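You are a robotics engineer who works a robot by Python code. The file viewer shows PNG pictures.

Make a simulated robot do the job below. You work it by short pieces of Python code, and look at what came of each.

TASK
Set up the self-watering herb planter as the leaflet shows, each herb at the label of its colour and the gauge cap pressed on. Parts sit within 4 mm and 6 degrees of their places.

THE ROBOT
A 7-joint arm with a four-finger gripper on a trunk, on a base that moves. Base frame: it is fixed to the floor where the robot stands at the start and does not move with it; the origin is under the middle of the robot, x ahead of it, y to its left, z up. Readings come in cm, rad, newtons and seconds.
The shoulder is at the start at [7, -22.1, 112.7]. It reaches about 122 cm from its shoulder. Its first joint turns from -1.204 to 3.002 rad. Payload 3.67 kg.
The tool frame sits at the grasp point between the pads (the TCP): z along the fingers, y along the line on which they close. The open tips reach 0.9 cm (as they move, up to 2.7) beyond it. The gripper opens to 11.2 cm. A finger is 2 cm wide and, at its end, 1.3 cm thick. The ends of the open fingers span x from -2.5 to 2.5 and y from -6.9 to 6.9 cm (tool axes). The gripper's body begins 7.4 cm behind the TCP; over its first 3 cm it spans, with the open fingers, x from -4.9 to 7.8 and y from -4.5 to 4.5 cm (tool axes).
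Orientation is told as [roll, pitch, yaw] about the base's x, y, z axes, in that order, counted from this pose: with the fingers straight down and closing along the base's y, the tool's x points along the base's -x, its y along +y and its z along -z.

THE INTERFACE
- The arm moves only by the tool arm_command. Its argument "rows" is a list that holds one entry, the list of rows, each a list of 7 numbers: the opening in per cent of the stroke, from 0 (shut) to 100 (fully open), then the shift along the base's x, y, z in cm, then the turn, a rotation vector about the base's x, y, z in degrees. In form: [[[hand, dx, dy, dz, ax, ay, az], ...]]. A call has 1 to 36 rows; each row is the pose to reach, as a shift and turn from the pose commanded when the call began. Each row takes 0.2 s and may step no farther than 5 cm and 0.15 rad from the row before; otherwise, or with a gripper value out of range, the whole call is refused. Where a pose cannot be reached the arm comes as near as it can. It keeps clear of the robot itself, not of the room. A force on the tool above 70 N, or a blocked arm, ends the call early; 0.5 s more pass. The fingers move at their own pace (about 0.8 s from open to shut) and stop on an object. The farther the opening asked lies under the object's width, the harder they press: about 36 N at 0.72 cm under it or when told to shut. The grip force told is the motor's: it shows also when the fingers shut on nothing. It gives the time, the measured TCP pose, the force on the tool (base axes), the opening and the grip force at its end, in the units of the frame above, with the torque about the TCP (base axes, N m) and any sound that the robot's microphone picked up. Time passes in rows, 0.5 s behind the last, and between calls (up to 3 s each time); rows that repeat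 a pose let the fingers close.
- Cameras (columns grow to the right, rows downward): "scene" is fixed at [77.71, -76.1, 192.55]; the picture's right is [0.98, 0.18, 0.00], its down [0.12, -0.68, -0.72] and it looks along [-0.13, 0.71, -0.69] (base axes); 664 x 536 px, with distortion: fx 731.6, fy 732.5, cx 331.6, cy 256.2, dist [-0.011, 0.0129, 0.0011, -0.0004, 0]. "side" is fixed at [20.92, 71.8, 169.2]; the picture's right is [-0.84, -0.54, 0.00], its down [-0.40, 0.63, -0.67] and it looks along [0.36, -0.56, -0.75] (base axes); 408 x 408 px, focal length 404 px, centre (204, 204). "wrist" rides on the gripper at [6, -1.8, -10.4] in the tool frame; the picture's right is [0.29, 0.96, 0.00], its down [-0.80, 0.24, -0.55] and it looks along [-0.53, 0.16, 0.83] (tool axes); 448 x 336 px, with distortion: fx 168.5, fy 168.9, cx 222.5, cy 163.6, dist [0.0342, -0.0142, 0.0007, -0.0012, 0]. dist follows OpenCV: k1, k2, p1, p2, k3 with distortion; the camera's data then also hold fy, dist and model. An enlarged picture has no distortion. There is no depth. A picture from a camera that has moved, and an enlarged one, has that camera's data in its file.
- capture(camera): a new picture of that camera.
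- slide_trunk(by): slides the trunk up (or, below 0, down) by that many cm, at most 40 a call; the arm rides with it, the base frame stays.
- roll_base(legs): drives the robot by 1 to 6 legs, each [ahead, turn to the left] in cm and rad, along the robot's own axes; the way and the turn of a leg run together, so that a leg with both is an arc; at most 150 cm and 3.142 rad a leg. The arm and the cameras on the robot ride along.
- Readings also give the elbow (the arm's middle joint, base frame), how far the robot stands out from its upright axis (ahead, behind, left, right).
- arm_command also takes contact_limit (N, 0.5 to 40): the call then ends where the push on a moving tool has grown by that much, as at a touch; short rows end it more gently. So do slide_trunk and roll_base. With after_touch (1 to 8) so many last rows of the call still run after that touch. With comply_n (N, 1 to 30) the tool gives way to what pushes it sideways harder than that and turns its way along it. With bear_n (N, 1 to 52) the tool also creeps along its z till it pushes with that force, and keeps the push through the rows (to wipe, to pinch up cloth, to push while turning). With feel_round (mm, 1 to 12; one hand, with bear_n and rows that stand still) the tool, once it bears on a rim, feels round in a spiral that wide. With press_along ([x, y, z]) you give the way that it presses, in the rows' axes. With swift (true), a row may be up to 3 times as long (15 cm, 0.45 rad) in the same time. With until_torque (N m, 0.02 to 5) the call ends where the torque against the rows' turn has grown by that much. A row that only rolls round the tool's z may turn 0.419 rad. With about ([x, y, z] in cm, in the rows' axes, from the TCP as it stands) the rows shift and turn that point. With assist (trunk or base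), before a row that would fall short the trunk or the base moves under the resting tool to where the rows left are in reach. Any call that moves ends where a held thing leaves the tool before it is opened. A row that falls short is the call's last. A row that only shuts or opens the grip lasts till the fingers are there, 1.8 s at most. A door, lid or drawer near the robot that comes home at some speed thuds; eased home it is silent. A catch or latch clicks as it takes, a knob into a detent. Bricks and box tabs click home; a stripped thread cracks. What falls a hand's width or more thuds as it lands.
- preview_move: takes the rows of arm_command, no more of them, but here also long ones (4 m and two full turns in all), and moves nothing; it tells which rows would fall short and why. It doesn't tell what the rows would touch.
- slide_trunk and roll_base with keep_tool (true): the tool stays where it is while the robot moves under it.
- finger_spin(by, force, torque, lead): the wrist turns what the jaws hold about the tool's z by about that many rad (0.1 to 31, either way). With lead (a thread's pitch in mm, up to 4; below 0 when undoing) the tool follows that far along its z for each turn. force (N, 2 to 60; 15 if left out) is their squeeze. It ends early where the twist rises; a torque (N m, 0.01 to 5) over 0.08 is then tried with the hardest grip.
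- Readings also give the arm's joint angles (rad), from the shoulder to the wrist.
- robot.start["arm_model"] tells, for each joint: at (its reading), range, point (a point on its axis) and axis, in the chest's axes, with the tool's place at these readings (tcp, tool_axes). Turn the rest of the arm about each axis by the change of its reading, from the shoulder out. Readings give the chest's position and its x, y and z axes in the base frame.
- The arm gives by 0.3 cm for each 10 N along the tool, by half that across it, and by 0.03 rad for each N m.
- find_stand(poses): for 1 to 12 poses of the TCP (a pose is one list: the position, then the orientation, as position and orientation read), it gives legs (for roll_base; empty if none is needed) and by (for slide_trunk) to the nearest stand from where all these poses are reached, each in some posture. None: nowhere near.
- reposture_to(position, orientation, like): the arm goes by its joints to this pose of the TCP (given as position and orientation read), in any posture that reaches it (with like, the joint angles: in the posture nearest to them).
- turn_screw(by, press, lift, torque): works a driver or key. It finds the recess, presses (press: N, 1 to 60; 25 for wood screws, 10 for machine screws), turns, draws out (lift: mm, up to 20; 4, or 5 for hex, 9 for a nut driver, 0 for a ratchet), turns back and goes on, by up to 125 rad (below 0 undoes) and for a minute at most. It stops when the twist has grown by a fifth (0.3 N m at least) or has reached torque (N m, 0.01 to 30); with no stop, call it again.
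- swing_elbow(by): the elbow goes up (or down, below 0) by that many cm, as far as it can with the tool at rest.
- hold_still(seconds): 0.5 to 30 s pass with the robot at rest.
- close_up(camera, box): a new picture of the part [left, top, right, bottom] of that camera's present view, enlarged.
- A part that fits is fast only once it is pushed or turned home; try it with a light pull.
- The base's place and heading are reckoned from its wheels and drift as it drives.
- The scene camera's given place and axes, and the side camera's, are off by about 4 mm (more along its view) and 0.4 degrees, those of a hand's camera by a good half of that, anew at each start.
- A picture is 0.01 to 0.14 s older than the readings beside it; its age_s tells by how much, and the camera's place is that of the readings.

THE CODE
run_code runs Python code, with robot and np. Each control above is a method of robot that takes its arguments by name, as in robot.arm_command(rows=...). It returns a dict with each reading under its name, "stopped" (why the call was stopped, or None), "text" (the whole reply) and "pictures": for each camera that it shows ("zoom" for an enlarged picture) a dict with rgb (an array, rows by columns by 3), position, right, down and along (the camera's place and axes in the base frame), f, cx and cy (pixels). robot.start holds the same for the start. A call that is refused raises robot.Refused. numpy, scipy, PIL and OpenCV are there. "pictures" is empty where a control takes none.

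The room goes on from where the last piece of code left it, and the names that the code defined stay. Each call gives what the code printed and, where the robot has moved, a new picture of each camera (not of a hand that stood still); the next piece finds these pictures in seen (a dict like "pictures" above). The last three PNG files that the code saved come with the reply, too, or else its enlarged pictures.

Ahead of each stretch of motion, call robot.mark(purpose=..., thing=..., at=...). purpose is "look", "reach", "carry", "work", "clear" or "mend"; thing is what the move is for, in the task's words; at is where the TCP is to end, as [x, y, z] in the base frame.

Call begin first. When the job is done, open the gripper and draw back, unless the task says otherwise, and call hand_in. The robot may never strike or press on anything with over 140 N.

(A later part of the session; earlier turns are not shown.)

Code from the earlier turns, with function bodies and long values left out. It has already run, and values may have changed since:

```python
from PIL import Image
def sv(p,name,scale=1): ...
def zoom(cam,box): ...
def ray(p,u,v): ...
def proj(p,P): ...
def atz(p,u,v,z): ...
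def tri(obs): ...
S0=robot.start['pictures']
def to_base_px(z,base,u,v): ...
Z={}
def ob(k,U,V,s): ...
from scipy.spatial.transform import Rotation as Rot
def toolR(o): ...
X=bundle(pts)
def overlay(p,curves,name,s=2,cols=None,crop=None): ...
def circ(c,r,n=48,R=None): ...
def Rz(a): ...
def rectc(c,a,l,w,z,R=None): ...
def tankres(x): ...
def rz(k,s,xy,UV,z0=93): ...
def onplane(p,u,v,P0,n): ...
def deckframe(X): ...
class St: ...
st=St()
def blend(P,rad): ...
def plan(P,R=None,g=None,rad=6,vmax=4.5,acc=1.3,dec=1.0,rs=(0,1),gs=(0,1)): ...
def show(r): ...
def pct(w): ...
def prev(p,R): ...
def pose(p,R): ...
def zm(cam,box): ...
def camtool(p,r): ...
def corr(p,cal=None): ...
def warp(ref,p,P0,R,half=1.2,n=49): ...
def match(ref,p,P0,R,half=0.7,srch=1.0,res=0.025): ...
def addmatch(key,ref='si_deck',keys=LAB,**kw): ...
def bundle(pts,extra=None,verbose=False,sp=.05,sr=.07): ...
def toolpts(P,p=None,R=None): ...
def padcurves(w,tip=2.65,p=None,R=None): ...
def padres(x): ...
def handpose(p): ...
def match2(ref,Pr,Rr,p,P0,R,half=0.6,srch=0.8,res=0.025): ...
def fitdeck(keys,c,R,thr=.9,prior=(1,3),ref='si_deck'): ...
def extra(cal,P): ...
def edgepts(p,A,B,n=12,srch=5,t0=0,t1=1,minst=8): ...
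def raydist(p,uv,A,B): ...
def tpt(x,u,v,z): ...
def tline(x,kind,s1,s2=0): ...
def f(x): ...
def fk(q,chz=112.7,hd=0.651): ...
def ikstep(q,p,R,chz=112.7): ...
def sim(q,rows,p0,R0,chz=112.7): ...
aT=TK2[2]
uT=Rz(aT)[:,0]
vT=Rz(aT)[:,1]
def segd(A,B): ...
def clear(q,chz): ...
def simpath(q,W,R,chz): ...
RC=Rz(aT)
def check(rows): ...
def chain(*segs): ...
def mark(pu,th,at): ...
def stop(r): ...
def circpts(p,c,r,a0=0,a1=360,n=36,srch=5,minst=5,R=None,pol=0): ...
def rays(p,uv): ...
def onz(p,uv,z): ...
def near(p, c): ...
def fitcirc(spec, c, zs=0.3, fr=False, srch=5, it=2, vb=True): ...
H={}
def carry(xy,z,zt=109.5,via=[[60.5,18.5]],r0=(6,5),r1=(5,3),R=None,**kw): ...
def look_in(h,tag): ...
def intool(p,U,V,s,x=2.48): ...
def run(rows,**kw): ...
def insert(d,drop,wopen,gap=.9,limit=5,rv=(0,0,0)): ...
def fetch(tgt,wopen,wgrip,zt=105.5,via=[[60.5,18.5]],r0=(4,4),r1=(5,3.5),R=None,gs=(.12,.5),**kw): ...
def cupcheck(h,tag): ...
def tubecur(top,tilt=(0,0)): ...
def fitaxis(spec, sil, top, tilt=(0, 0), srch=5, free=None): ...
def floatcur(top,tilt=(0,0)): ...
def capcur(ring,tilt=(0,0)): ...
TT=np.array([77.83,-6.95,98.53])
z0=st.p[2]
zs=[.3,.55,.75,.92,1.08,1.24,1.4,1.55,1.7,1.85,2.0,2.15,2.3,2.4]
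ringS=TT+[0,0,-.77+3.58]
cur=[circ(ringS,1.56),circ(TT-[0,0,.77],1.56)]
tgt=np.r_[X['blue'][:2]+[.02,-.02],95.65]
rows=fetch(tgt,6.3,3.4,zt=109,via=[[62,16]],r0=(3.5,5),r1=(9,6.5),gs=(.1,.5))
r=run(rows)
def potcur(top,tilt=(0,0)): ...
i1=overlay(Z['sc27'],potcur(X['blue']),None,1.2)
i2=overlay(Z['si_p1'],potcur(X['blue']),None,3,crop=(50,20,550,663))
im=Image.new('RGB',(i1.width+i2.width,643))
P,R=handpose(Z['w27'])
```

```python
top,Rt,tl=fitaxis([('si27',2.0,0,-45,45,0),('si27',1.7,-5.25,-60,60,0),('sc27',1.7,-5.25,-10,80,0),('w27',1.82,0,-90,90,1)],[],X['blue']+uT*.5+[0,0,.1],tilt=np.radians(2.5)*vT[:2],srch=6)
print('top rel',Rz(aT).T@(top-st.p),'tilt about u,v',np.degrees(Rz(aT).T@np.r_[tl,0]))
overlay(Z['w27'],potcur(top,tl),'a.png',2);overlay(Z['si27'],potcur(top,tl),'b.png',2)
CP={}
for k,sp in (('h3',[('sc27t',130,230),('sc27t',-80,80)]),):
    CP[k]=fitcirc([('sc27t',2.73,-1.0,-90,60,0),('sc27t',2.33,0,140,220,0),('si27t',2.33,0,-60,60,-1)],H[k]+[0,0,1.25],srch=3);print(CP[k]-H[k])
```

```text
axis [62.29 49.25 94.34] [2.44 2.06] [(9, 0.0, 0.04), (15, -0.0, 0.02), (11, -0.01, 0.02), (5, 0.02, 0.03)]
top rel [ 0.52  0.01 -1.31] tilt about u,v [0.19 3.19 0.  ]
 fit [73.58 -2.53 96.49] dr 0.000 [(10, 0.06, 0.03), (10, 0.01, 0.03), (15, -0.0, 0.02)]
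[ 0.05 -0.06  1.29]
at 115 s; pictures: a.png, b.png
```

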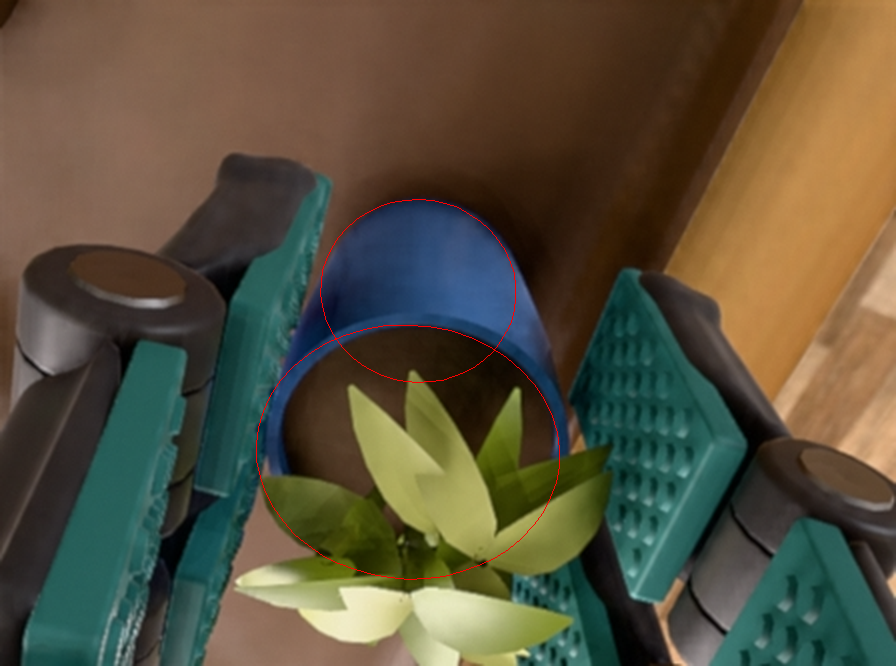

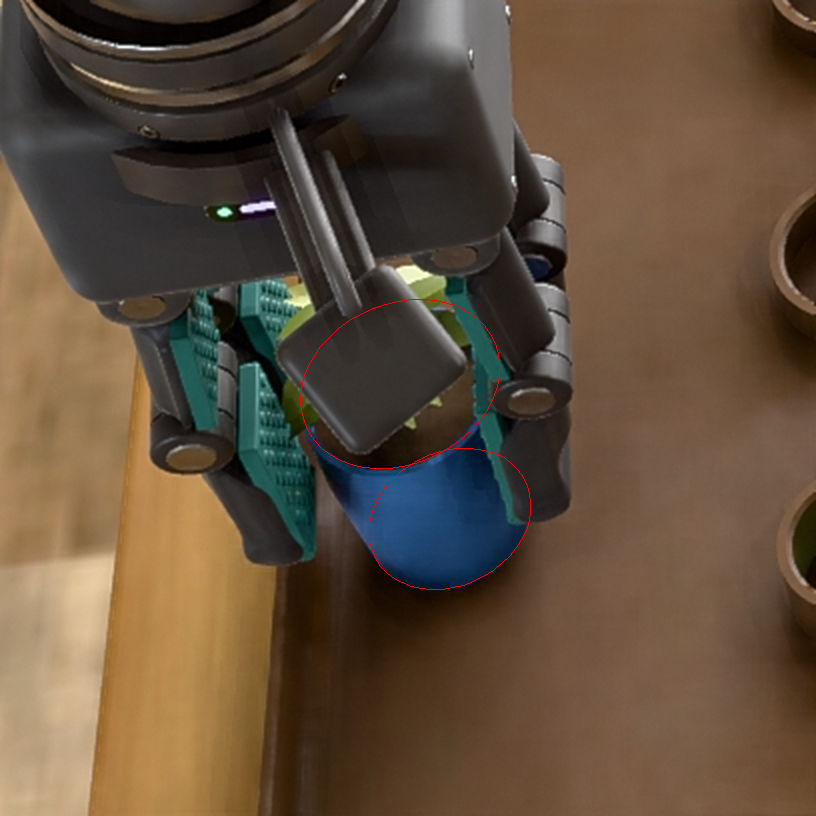

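```python
CP['h3']=H['h3']+[.03,-.03,1.27]
dRr=Rot.from_rotvec(-np.radians(2.6)*vT).as_matrix();rel=dRr@(Rz(aT)@[.47,0,-1.31])
tg=CP['h3']+[.04,-.06,.7+5.27]-rel
rows=carry(tg,tg[2],zt=108,via=[[62,16]],r0=(8,7),r1=(4.5,2.8),R=dRr@st.R,rs=(.1,.7),acc=1.0,dec=.7);check(rows)
mark('carry','sage (blue herb)',tg-[0,0,4.3])
r=run(rows)
def potcheck(h,tag,top0):
    uv=proj(corr(dict(S0['side'],cam='side')),CP[h]+[0,0,3])[0];Z['si'+tag]=zm('side',[uv[0]-30,uv[1]-30,uv[0]+30,uv[1]+30])
    uv=proj(corr(dict(S0['scene'],cam='scene')),CP[h]+[0,0,3])[0];Z['sc'+tag]=zm('scene',[uv[0]-55,uv[1]-45,uv[0]+55,uv[1]+45])
    Z['w'+tag]=zm('wrist',[150,65,300,178])
    top,Rt,tl=fitaxis([('si'+tag,2.0,0,-50,50,0),('si'+tag,1.7,-5.25,-65,65,0),('sc'+tag,1.7,-5.25,-20,70,0),('sc'+tag,2.0,0,15,80,0)],[],top0,srch=6)
    bot=top+Rt@[0,0,-5.25];print('top-cup',top-CP[h],'bot-cup',bot-CP[h])
    cur=potcur(top,tl)+[circ(CP[h],2.33)];cols=[(255,0,0)]*2+[(0,255,255)]
    overlay(Z['w'+tag],cur,'a.png',2,cols);overlay(Z['sc'+tag],cur,'b.png',2.5,cols,crop=(450,150,1200,1100));overlay(Z['si'+tag],cur,'c.png',3.5,cols,crop=(350,250,1100,1150))
    return top,bot,tl
top,bot,tl=potcheck('h3','28',st.p+rel-[.04,-.06,0])
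```

```text
21 rows; leaflet clearance [17.66 10.15  8.16  5.13] | every row is in reach
t 119.8 pos [73.19, -2.14, 103.75] cmd [ 73.24  -2.18 103.72] ori [  0.06  -2.75 -46.75] F [-0.2, -0.2, -0.5] T [-0.02, 0.0, -0.01] w 3.91 gf 20.4 stop None
   joint angles: [2.494, 1.354, 0.826, 2.098, 1.765, 1.649, -0.998] | elbow: [57.93, -47.16, 122.26] | joints allow a turn about the tool's z of: [4.014, -1.92] | chest position: [0.13, -0.11, 112.89]
axis [ 73.56  -2.59 102.36] [0.68 0.42] [(11, -0.0, 0.06), (16, -0.01, 0.02), (11, 0.0, 0.0), (1, -0.11, 0.0)]
top-cup [-0.   -0.09  5.9 ] bot-cup [-0.04 -0.02  0.65]
at 120 s; pictures: scene, wrist, side, a.png, b.png, c.png
```

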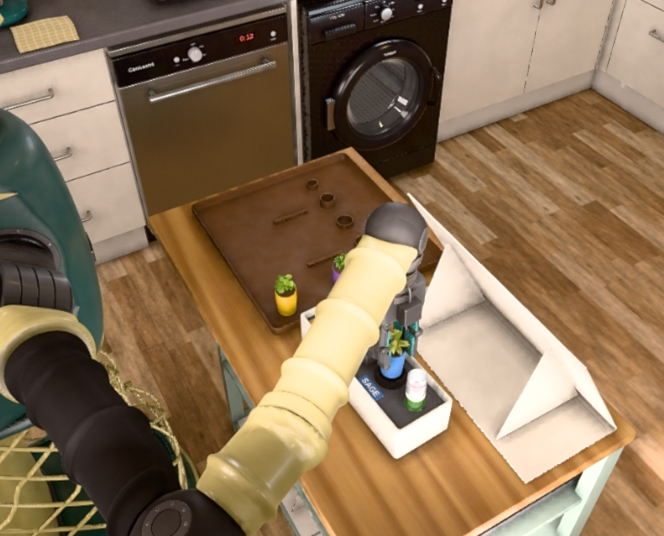

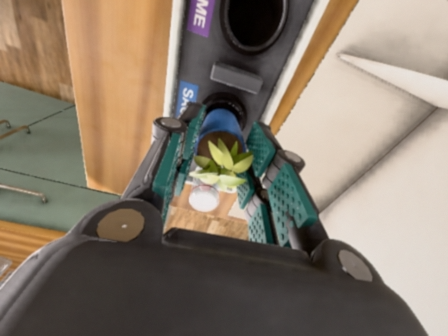

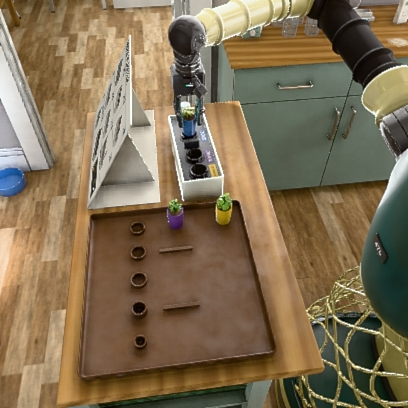

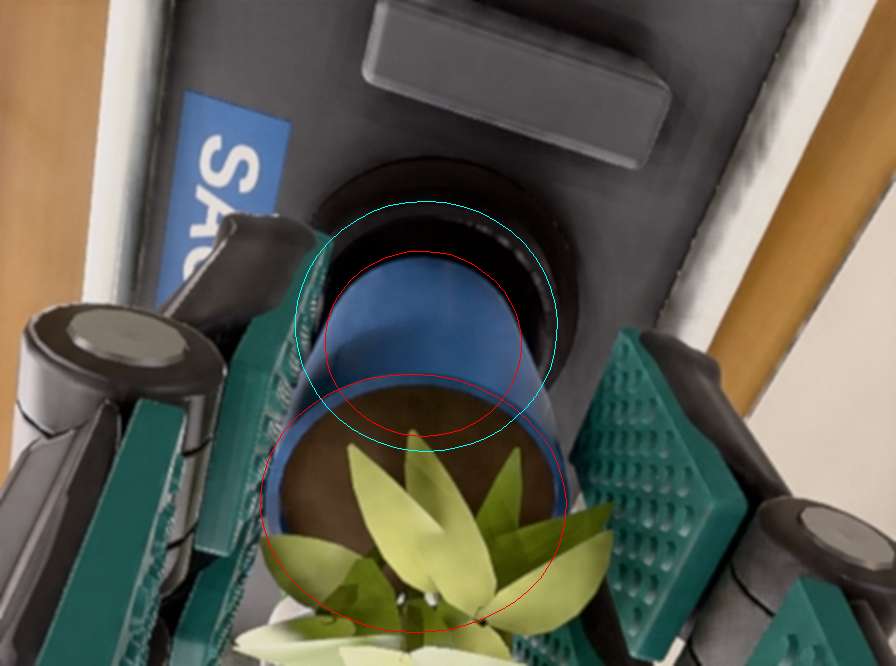

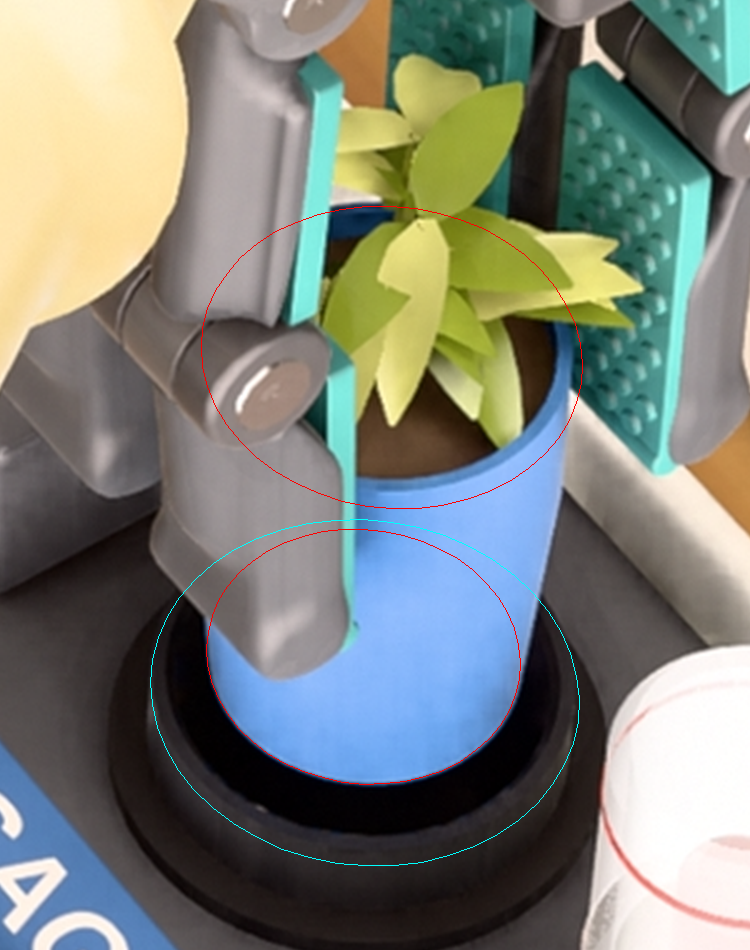

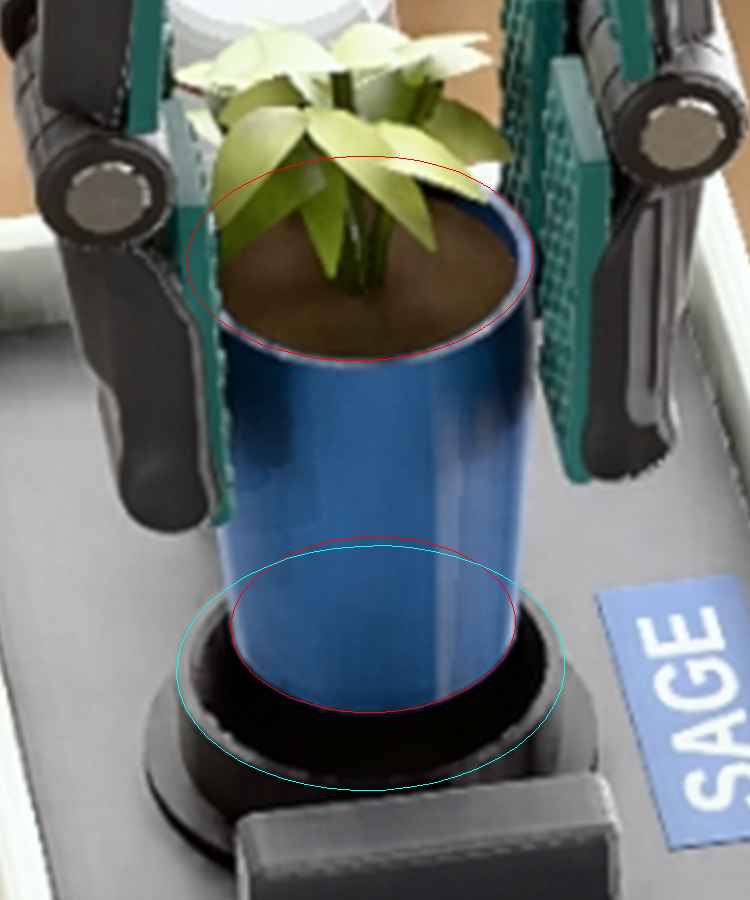

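```python
z0=st.p[2]
mark('carry','sage (blue herb)',st.p+[.05,0,-4.3])
zs=[.3,.75,1.24,1.73,2.22,2.71,3.2,3.6,3.9,4.15,4.35,4.5]
r=run([[st.g,.05,0,-z,0,0,0] for z in zs],contact_limit=4)
print('down',z0-r['position'][2])
Z['sc29']=zm('scene',[335,320,445,410]);Z['si29']=zm('side',[160,100,220,160])
sv(Z['sc29'],'a.png',1.5);sv(Z['si29'],'b.png',2)
```

```text
t 122.6 pos [73.22, -2.2, 99.13] cmd [73.29 -2.18 99.22] ori [  0.06  -2.75 -46.75] F [-0.3, -0.5, 1.8] T [-0.06, -0.01, 0.03] w 3.91 gf 20.8 stop None
   joint angles: [2.447, 1.363, 0.787, 2.115, 1.709, 1.583, -0.993] | elbow: [57.85, -47.32, 121.23] | joints allow a turn about the tool's z of: [4.014, -1.92] | chest position: [0.11, -0.11, 112.9]
down 4.592911808037499
at 123 s; pictures: scene, wrist, side, a.png, b.png
```

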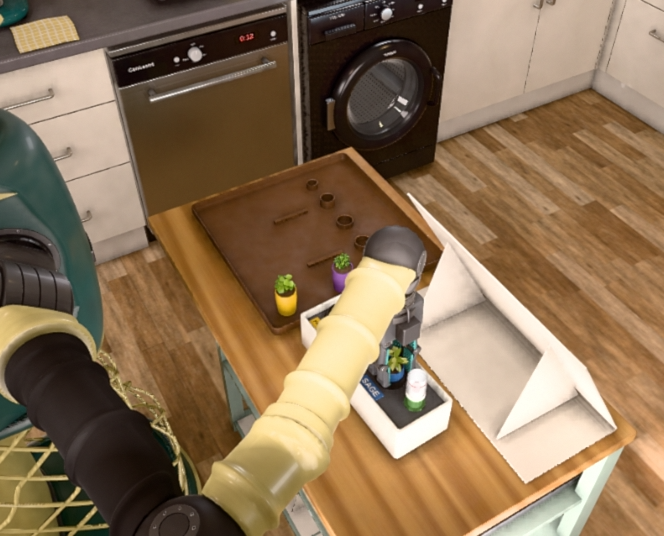

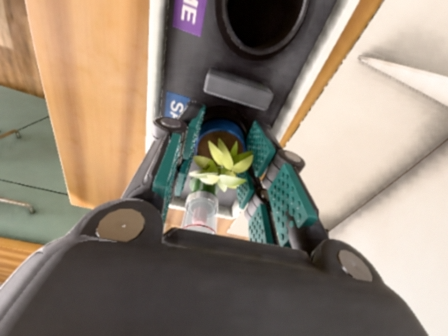

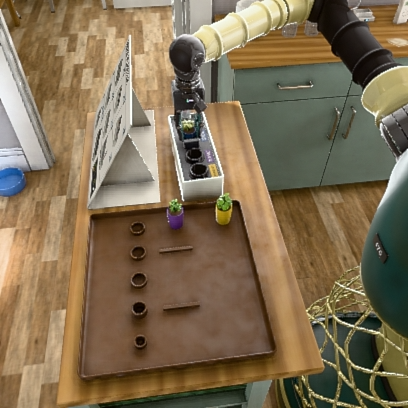

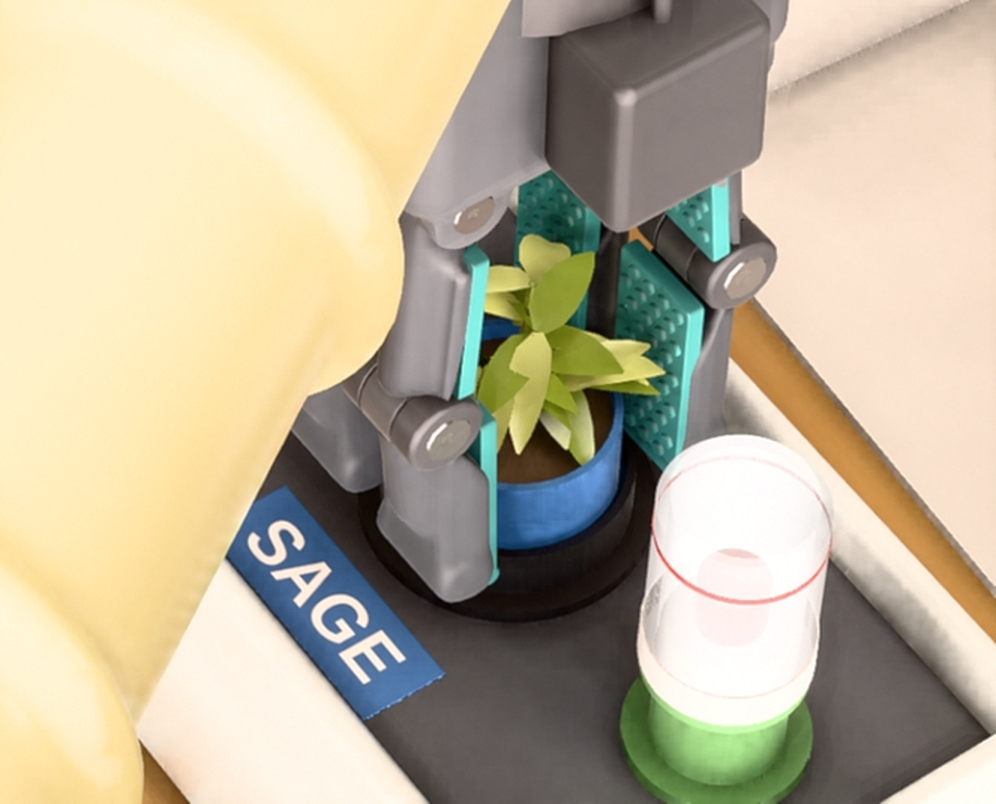

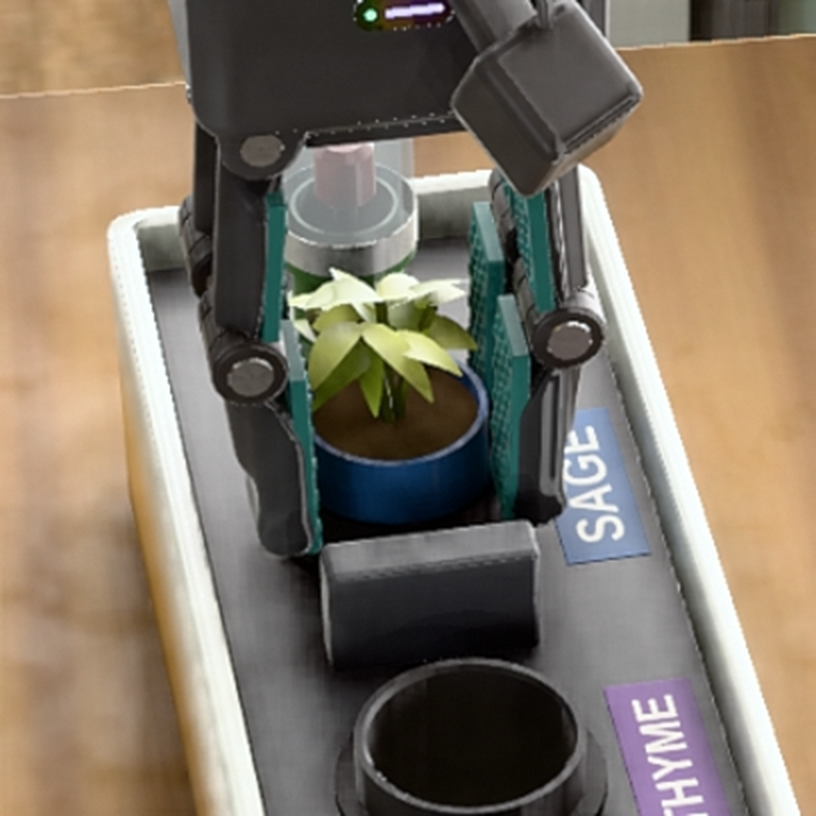

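```python
mark('clear','sage (blue herb)',st.p)
r=run([[pct(5.6),0,0,0,0,0,0]])
tgt=np.r_[X['purple'][:2]+[.02,-.02],95.65]
rows=fetch(tgt,6.0,3.4,zt=108,via=[],r0=(3.5,5),r1=(7,6),R=RC,rs=(.2,.7),gs=(.1,.5));check(rows)
mark('reach','thyme (purple herb)',tgt)
r=run(rows)
Z['w30']=zm('wrist',[150,75,300,188]);Z['si30']=zm('side',[145,180,205,240]);Z['sc30']=zm('scene',[305,235,385,305]);Z['sc30t']=zm('scene',[335,320,445,410]);Z['si30t']=zm('side',[160,100,220,160])
overlay(Z['w30'],potcur(X['purple']),'a.png',2);overlay(Z['si30'],potcur(X['purple']),'b.png',2);overlay(Z['sc30t'],[circ(CP['h3']+[0,0,1.42],2.0)],'c.png',1.5)
```

```text
t 123.2 pos [73.42, -2.13, 99.13] cmd [73.29 -2.18 99.22] ori [  0.06  -2.58 -46.7 ] F [0.6, -0.3, -0.2] T [-0.01, 0.0, 0.0] w 5.6 gf 0.2 stop None
   mean force: [0.14, -0.17, 0.93] | joint angles: [2.447, 1.365, 0.787, 2.115, 1.709, 1.583, -0.995] | elbow: [57.85, -47.32, 121.23] | joints allow a turn about the tool's z of: [4.014, -1.92] | chest position: [0.13, -0.11, 112.89]
18 rows; leaflet clearance [31.32  6.69  7.09  4.37] | every row is in reach
t 128.2 pos [61.3, 21.81, 95.58] cmd [61.27 21.76 95.65] ori [  0.34  -0.17 -46.58] F [-0.5, -0.8, 0.8] T [0.01, 0.07, 0.0] w 3.79 gf 14.1 stop None
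   mean force: [-0.3, -0.2, 1.06] | joint angles: [2.204, 0.834, 0.909, 2.128, 1.841, 1.225, -0.571] | elbow: [66.17, -23.58, 133.16] | joints allow a turn about the tool's z of: [4.363, -2.443] | chest position: [0.09, -0.14, 112.93]
at 128 s; pictures: scene, wrist, side, a.png, b.png, c.png
```

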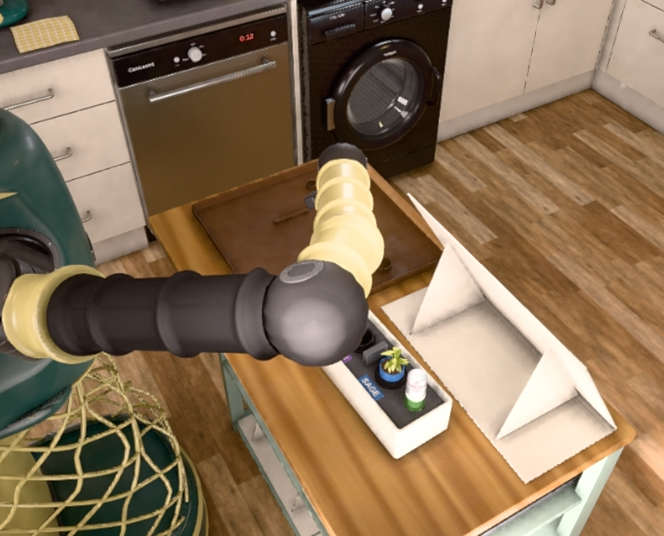

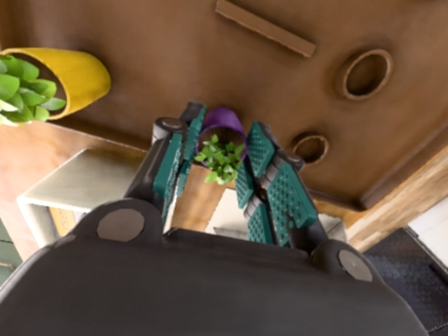

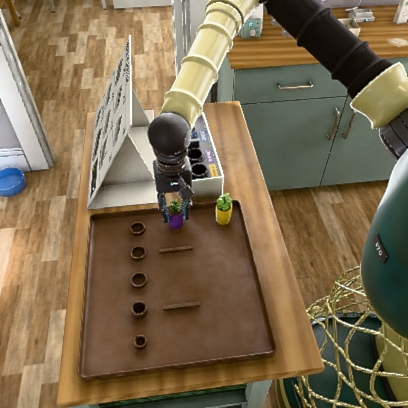

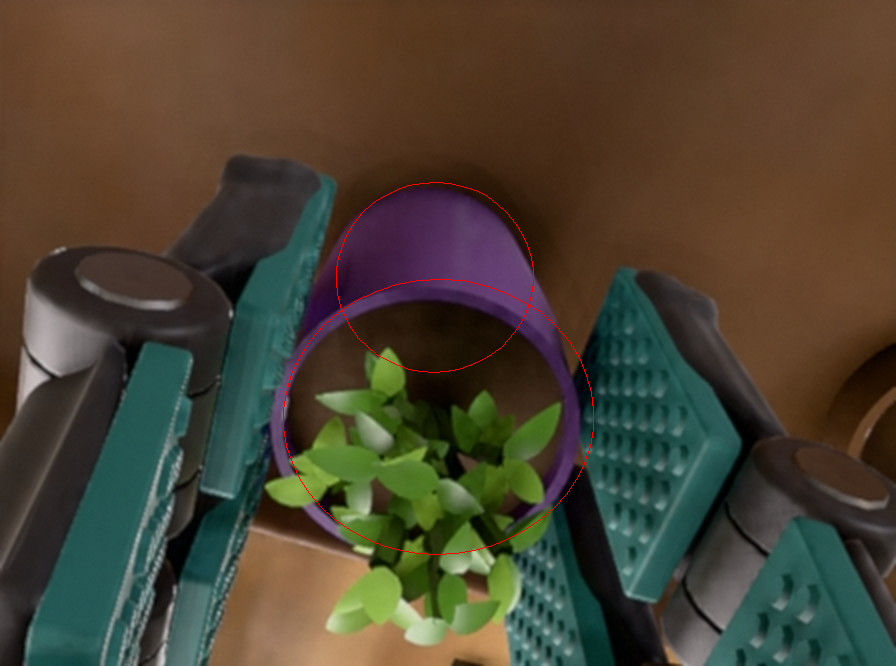

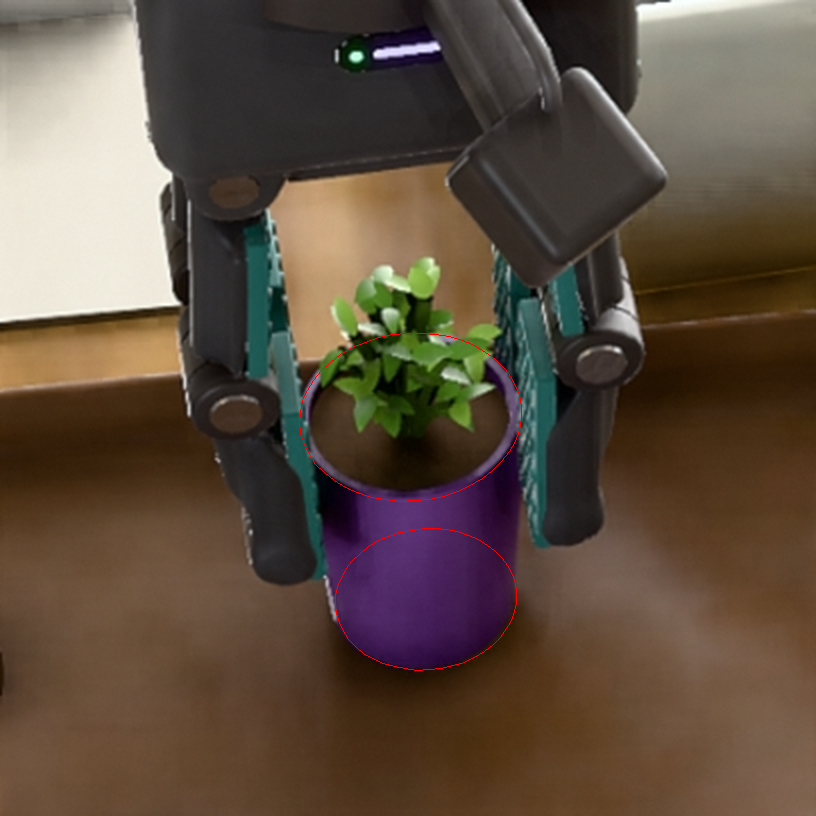

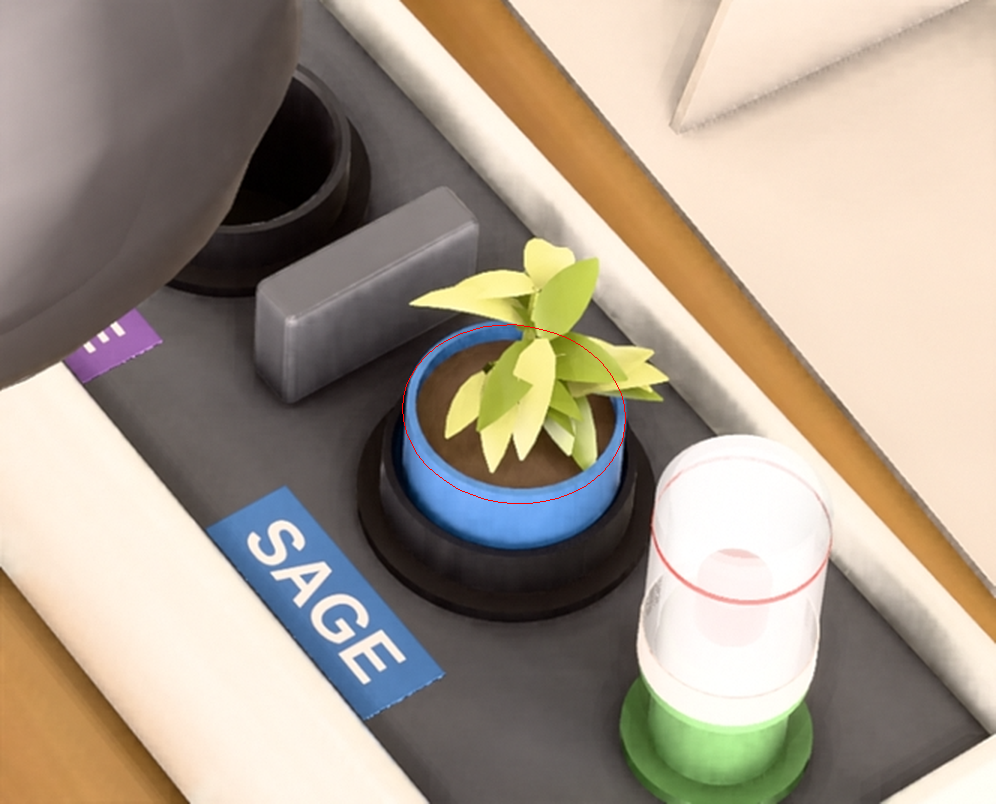

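```python
CP['h2']=fitcirc([('si30t',2.33,0,-60,60,-1),('si30t',2.33,0,120,240,-1),('sc30t',2.73,-1.2,0,90,0),('sc30t',2.33,0,0,100,0)],H['h2']+[0,0,1.27],zs=.05,srch=3);print(CP['h2']-H['h2'])
rel=X['purple']-st.p
tg=CP['h2']+[.02,-.03,.7+5.27]-rel
rows=carry(tg,tg[2],zt=106.5,via=[],r0=(7,5),r1=(4,2),acc=1.0,dec=.7);check(rows);print((np.array(rows)[:,1:4]+st.p))
mark('carry','thyme (purple herb)',tg-[0,0,4.5])
r=run(rows)
top,bot,tl=potcheck('h2','31',st.p+rel)
```

```text
fit [67.37  4.02 96.6 ] dr 0.000 [(7, 0.0, 0.03), (11, 0.0, 0.03), (6, -0.02, 0.02), (12, 0.01, 0.02)]
[ 0.02 -0.04  1.42]
12 rows; leaflet clearance [31.18  7.03  7.21  4.99] | every row is in reach
[[ 61.27  21.76  96.18]
 [ 61.27  21.76  97.67]
 [ 61.27  21.75 100.14]
 [ 61.47  21.19 103.51]
 [ 62.44  18.36 106.34]
 [ 63.86  14.26 106.5 ]
 [ 65.09  10.69 106.5 ]
 [ 66.1    7.77 106.5 ]
 [ 66.88   5.51 106.24]
 [ 67.34   4.17 105.31]
 [ 67.41   3.97 104.3 ]
 [ 67.41   3.97 103.93]]
t 131.2 pos [67.6, 4.02, 103.87] cmd [ 67.41   3.97 103.93] ori [  0.    -0.11 -46.58] F [0.4, -0.1, -0.1] T [0.0, 0.0, -0.04] w 3.79 gf 13.4 stop None
   joint angles: [2.449, 1.248, 0.864, 2.173, 1.854, 1.548, -0.85] | elbow: [59.47, -43.36, 126.24] | joints allow a turn about the tool's z of: [3.84, -2.094] | chest position: [0.1, -0.15, 112.94]
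axis [ 67.52   3.96 102.53] [0.31 0.11] [(6, -0.02, 0.04), (16, 0.0, 0.01), (11, 0.01, 0.0), (5, -0.07, 0.05)]
top-cup [ 0.15 -0.06  5.93] bot-cup [ 0.14 -0.04  0.68]
at 131 s; pictures: scene, wrist, side, a.png, b.png, c.png
```

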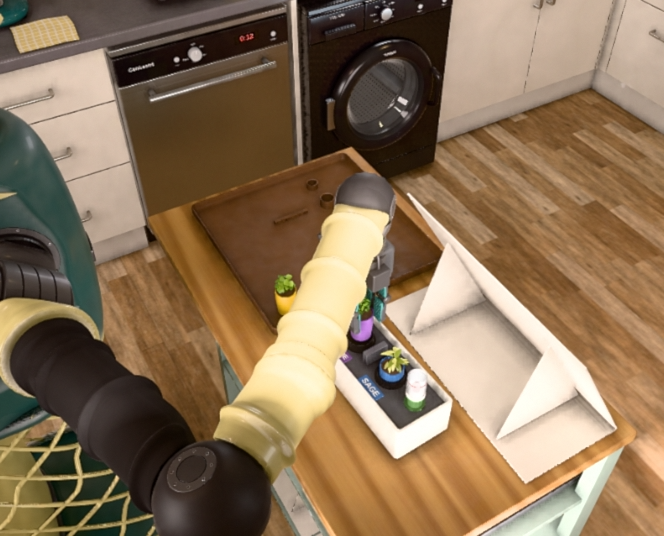

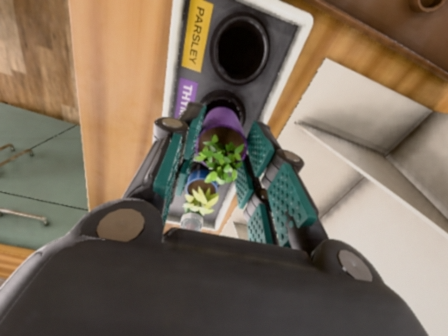

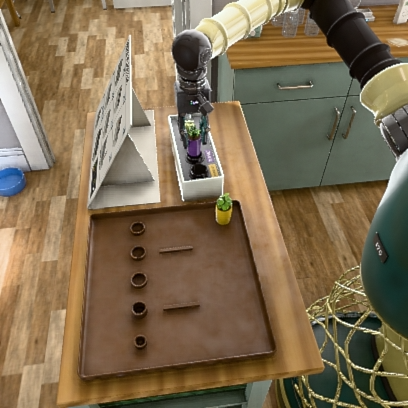

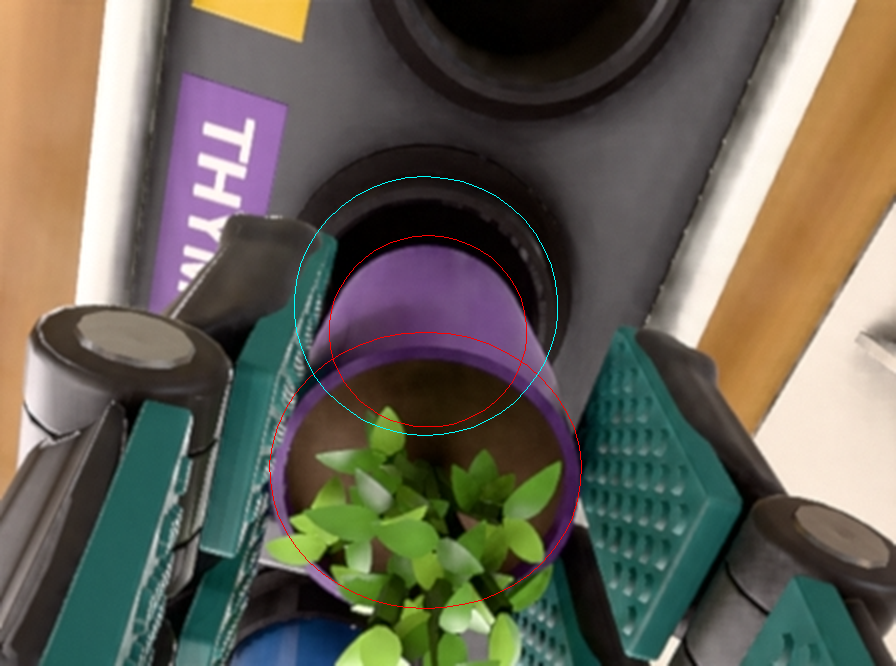

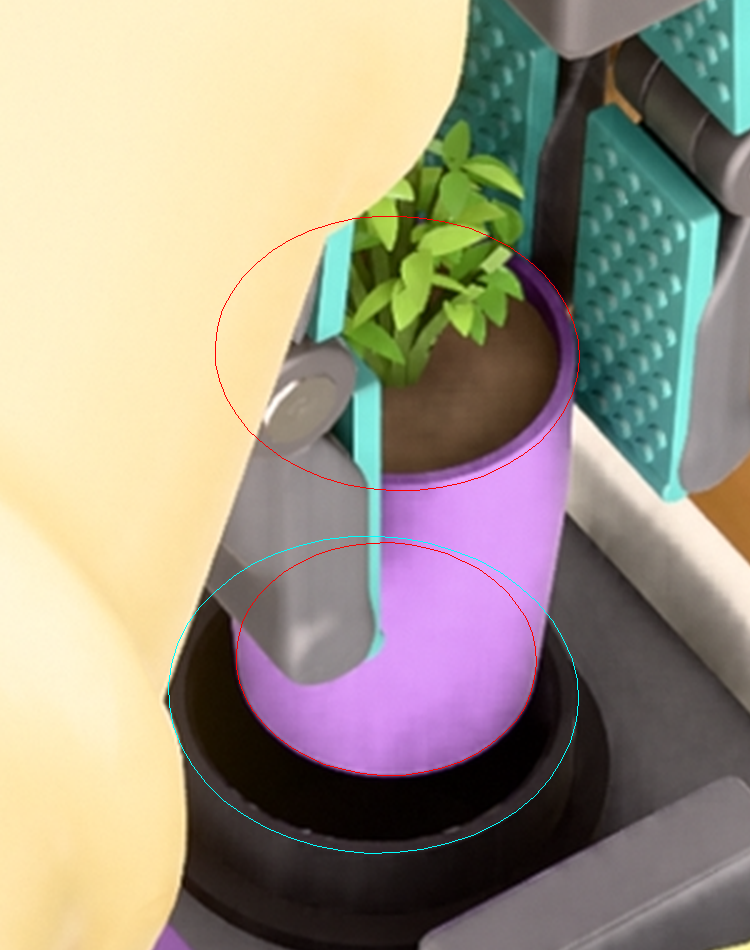

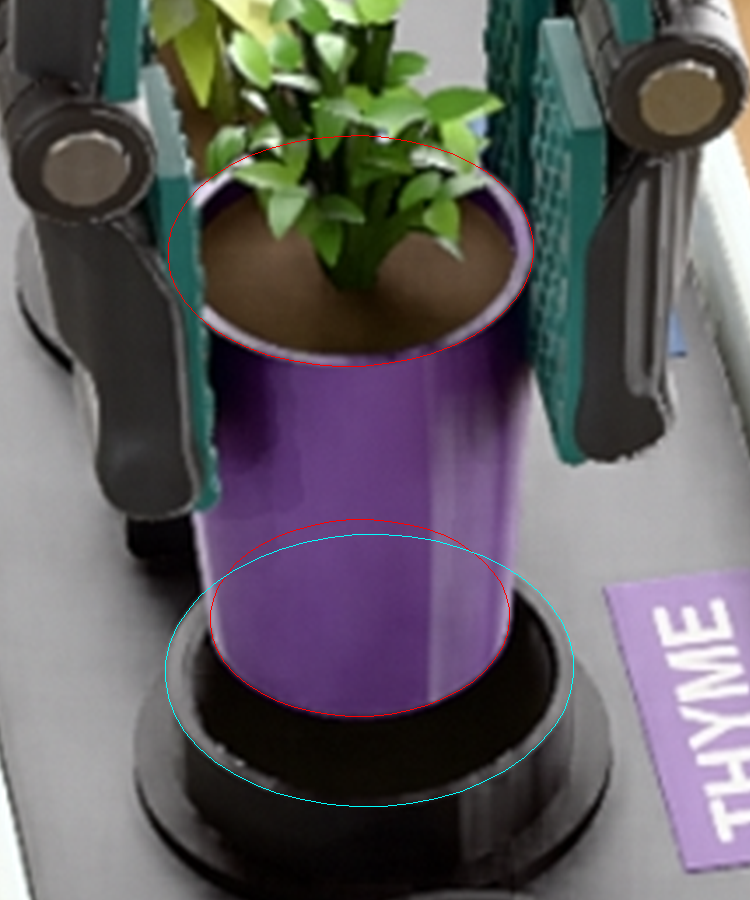

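```python
d=np.array([-.12,.03,0])
mark('carry','thyme (purple herb)',st.p+d-[0,0,4.6])
z0=st.p[2]
r=insert(d,4.6,5.4,gap=.7,limit=4)
print('down',z0-r['position'][2])
Z['sc32']=zm('scene',[310,290,420,380]);Z['si32']=zm('side',[165,120,225,180])
sv(Z['sc32'],'a.png',1.5);sv(Z['si32'],'b.png',2)
```

```text
t 134.4 pos [67.34, 4.06, 99.16] cmd [67.29  4.   99.33] ori [  0.    -0.11 -46.58] F [-0.6, 0.3, -0.6] T [-0.04, 0.02, -0.01] w 5.42 gf 0.0 stop None
   joint angles: [2.398, 1.255, 0.824, 2.197, 1.789, 1.482, -0.836] | elbow: [59.61, -43.44, 125.36] | joints allow a turn about the tool's z of: [3.84, -2.094] | chest position: [0.11, -0.15, 112.94]
down 4.766041920940054
at 134 s; pictures: scene, wrist, side, a.png, b.png
```

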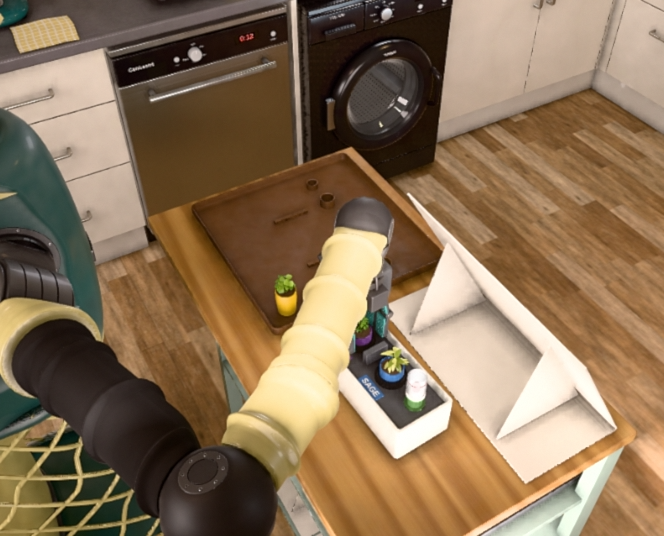

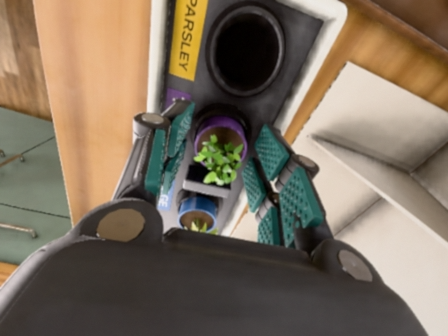

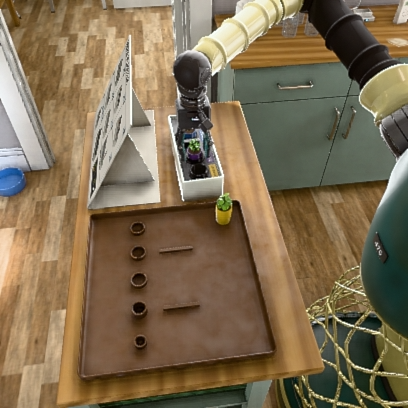

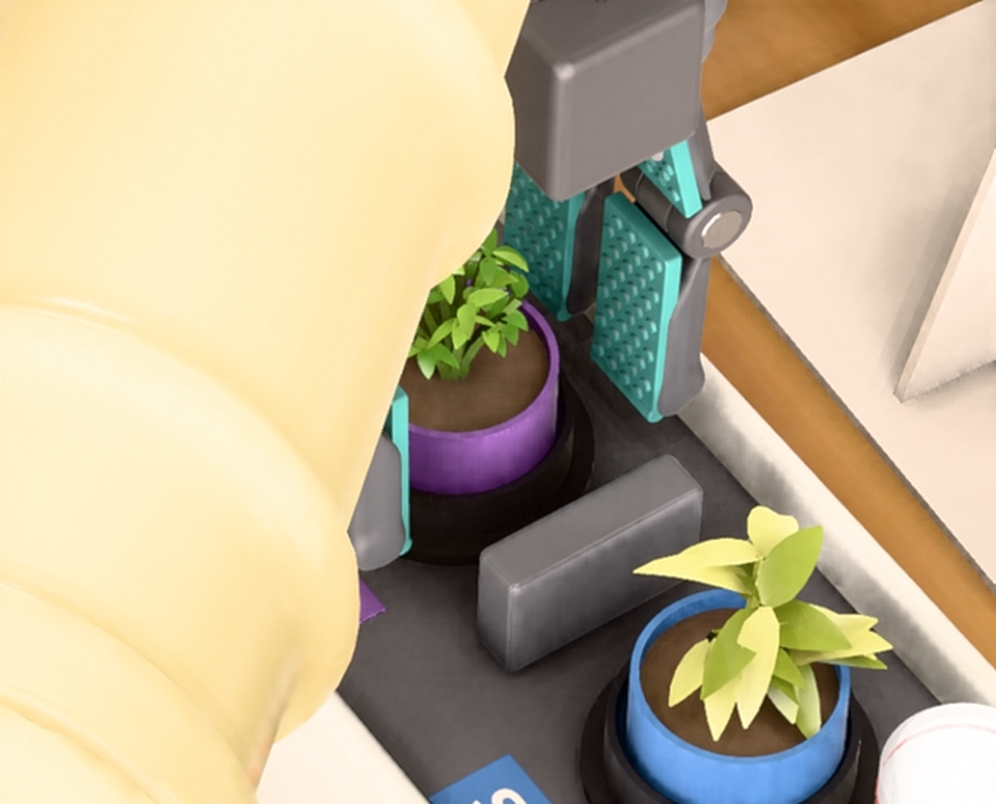

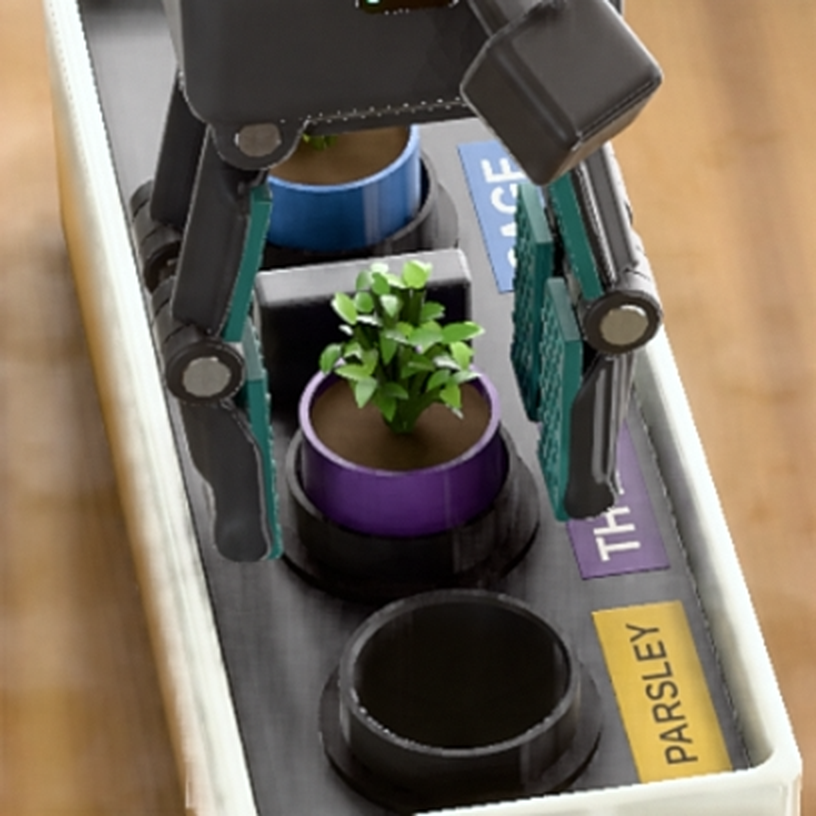

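```python
tgt=np.r_[X['yellow'][:2]+[-.02,0],95.65]
rows=fetch(tgt,6.0,3.3,zt=107.5,via=[],r0=(3,5),r1=(7,5),gs=(.1,.5));check(rows)
mark('reach','parsley (yellow herb)',tgt)
r=run(rows)
Z['w33']=zm('wrist',[150,75,300,188]);Z['si33']=zm('side',[195,175,255,235]);Z['si33t']=zm('side',[165,120,225,190]);Z['sc33t']=zm('scene',[300,290,420,390])
overlay(Z['w33'],potcur(X['yellow']),'a.png',2);overlay(Z['si33'],potcur(X['yellow']),'b.png',2)
CP['h1']=fitcirc([('si33t',2.33,0,-180,180,-1)],H['h1']+[0,0,1.3],zs=.005,srch=3);print(CP['h1']-H['h1'])
overlay(Z['si33t'],[circ(CP['h1'],2.33),circ(CP['h2']+[0,0,1.33],2.0)],'c.png',2)
```

```text
16 rows; leaflet clearance [35.75 11.2  10.33  9.95] | every row is in reach
t 138.2 pos [51.96, 14.07, 95.61] cmd [51.97 14.01 95.65] ori [  0.34   0.   -46.52] F [-0.2, -0.3, 0.1] T [0.05, 0.02, 0.03] w 3.9 gf 21.0 stop None
   mean force: [0.14, 0.8, 0.66] | joint angles: [2.299, 0.949, 0.874, 2.403, 1.796, 1.232, -0.407] | elbow: [64.38, -30.19, 132.82] | joints allow a turn about the tool's z of: [4.363, -2.618] | chest position: [0.13, -0.08, 112.76]
 fit [63.17  8.32 96.47] dr 0.000 [(35, 0.01, 0.03)]
[-0.03 -0.09  1.3 ]
at 138 s; pictures: scene, wrist, side, a.png, b.png, c.png
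```

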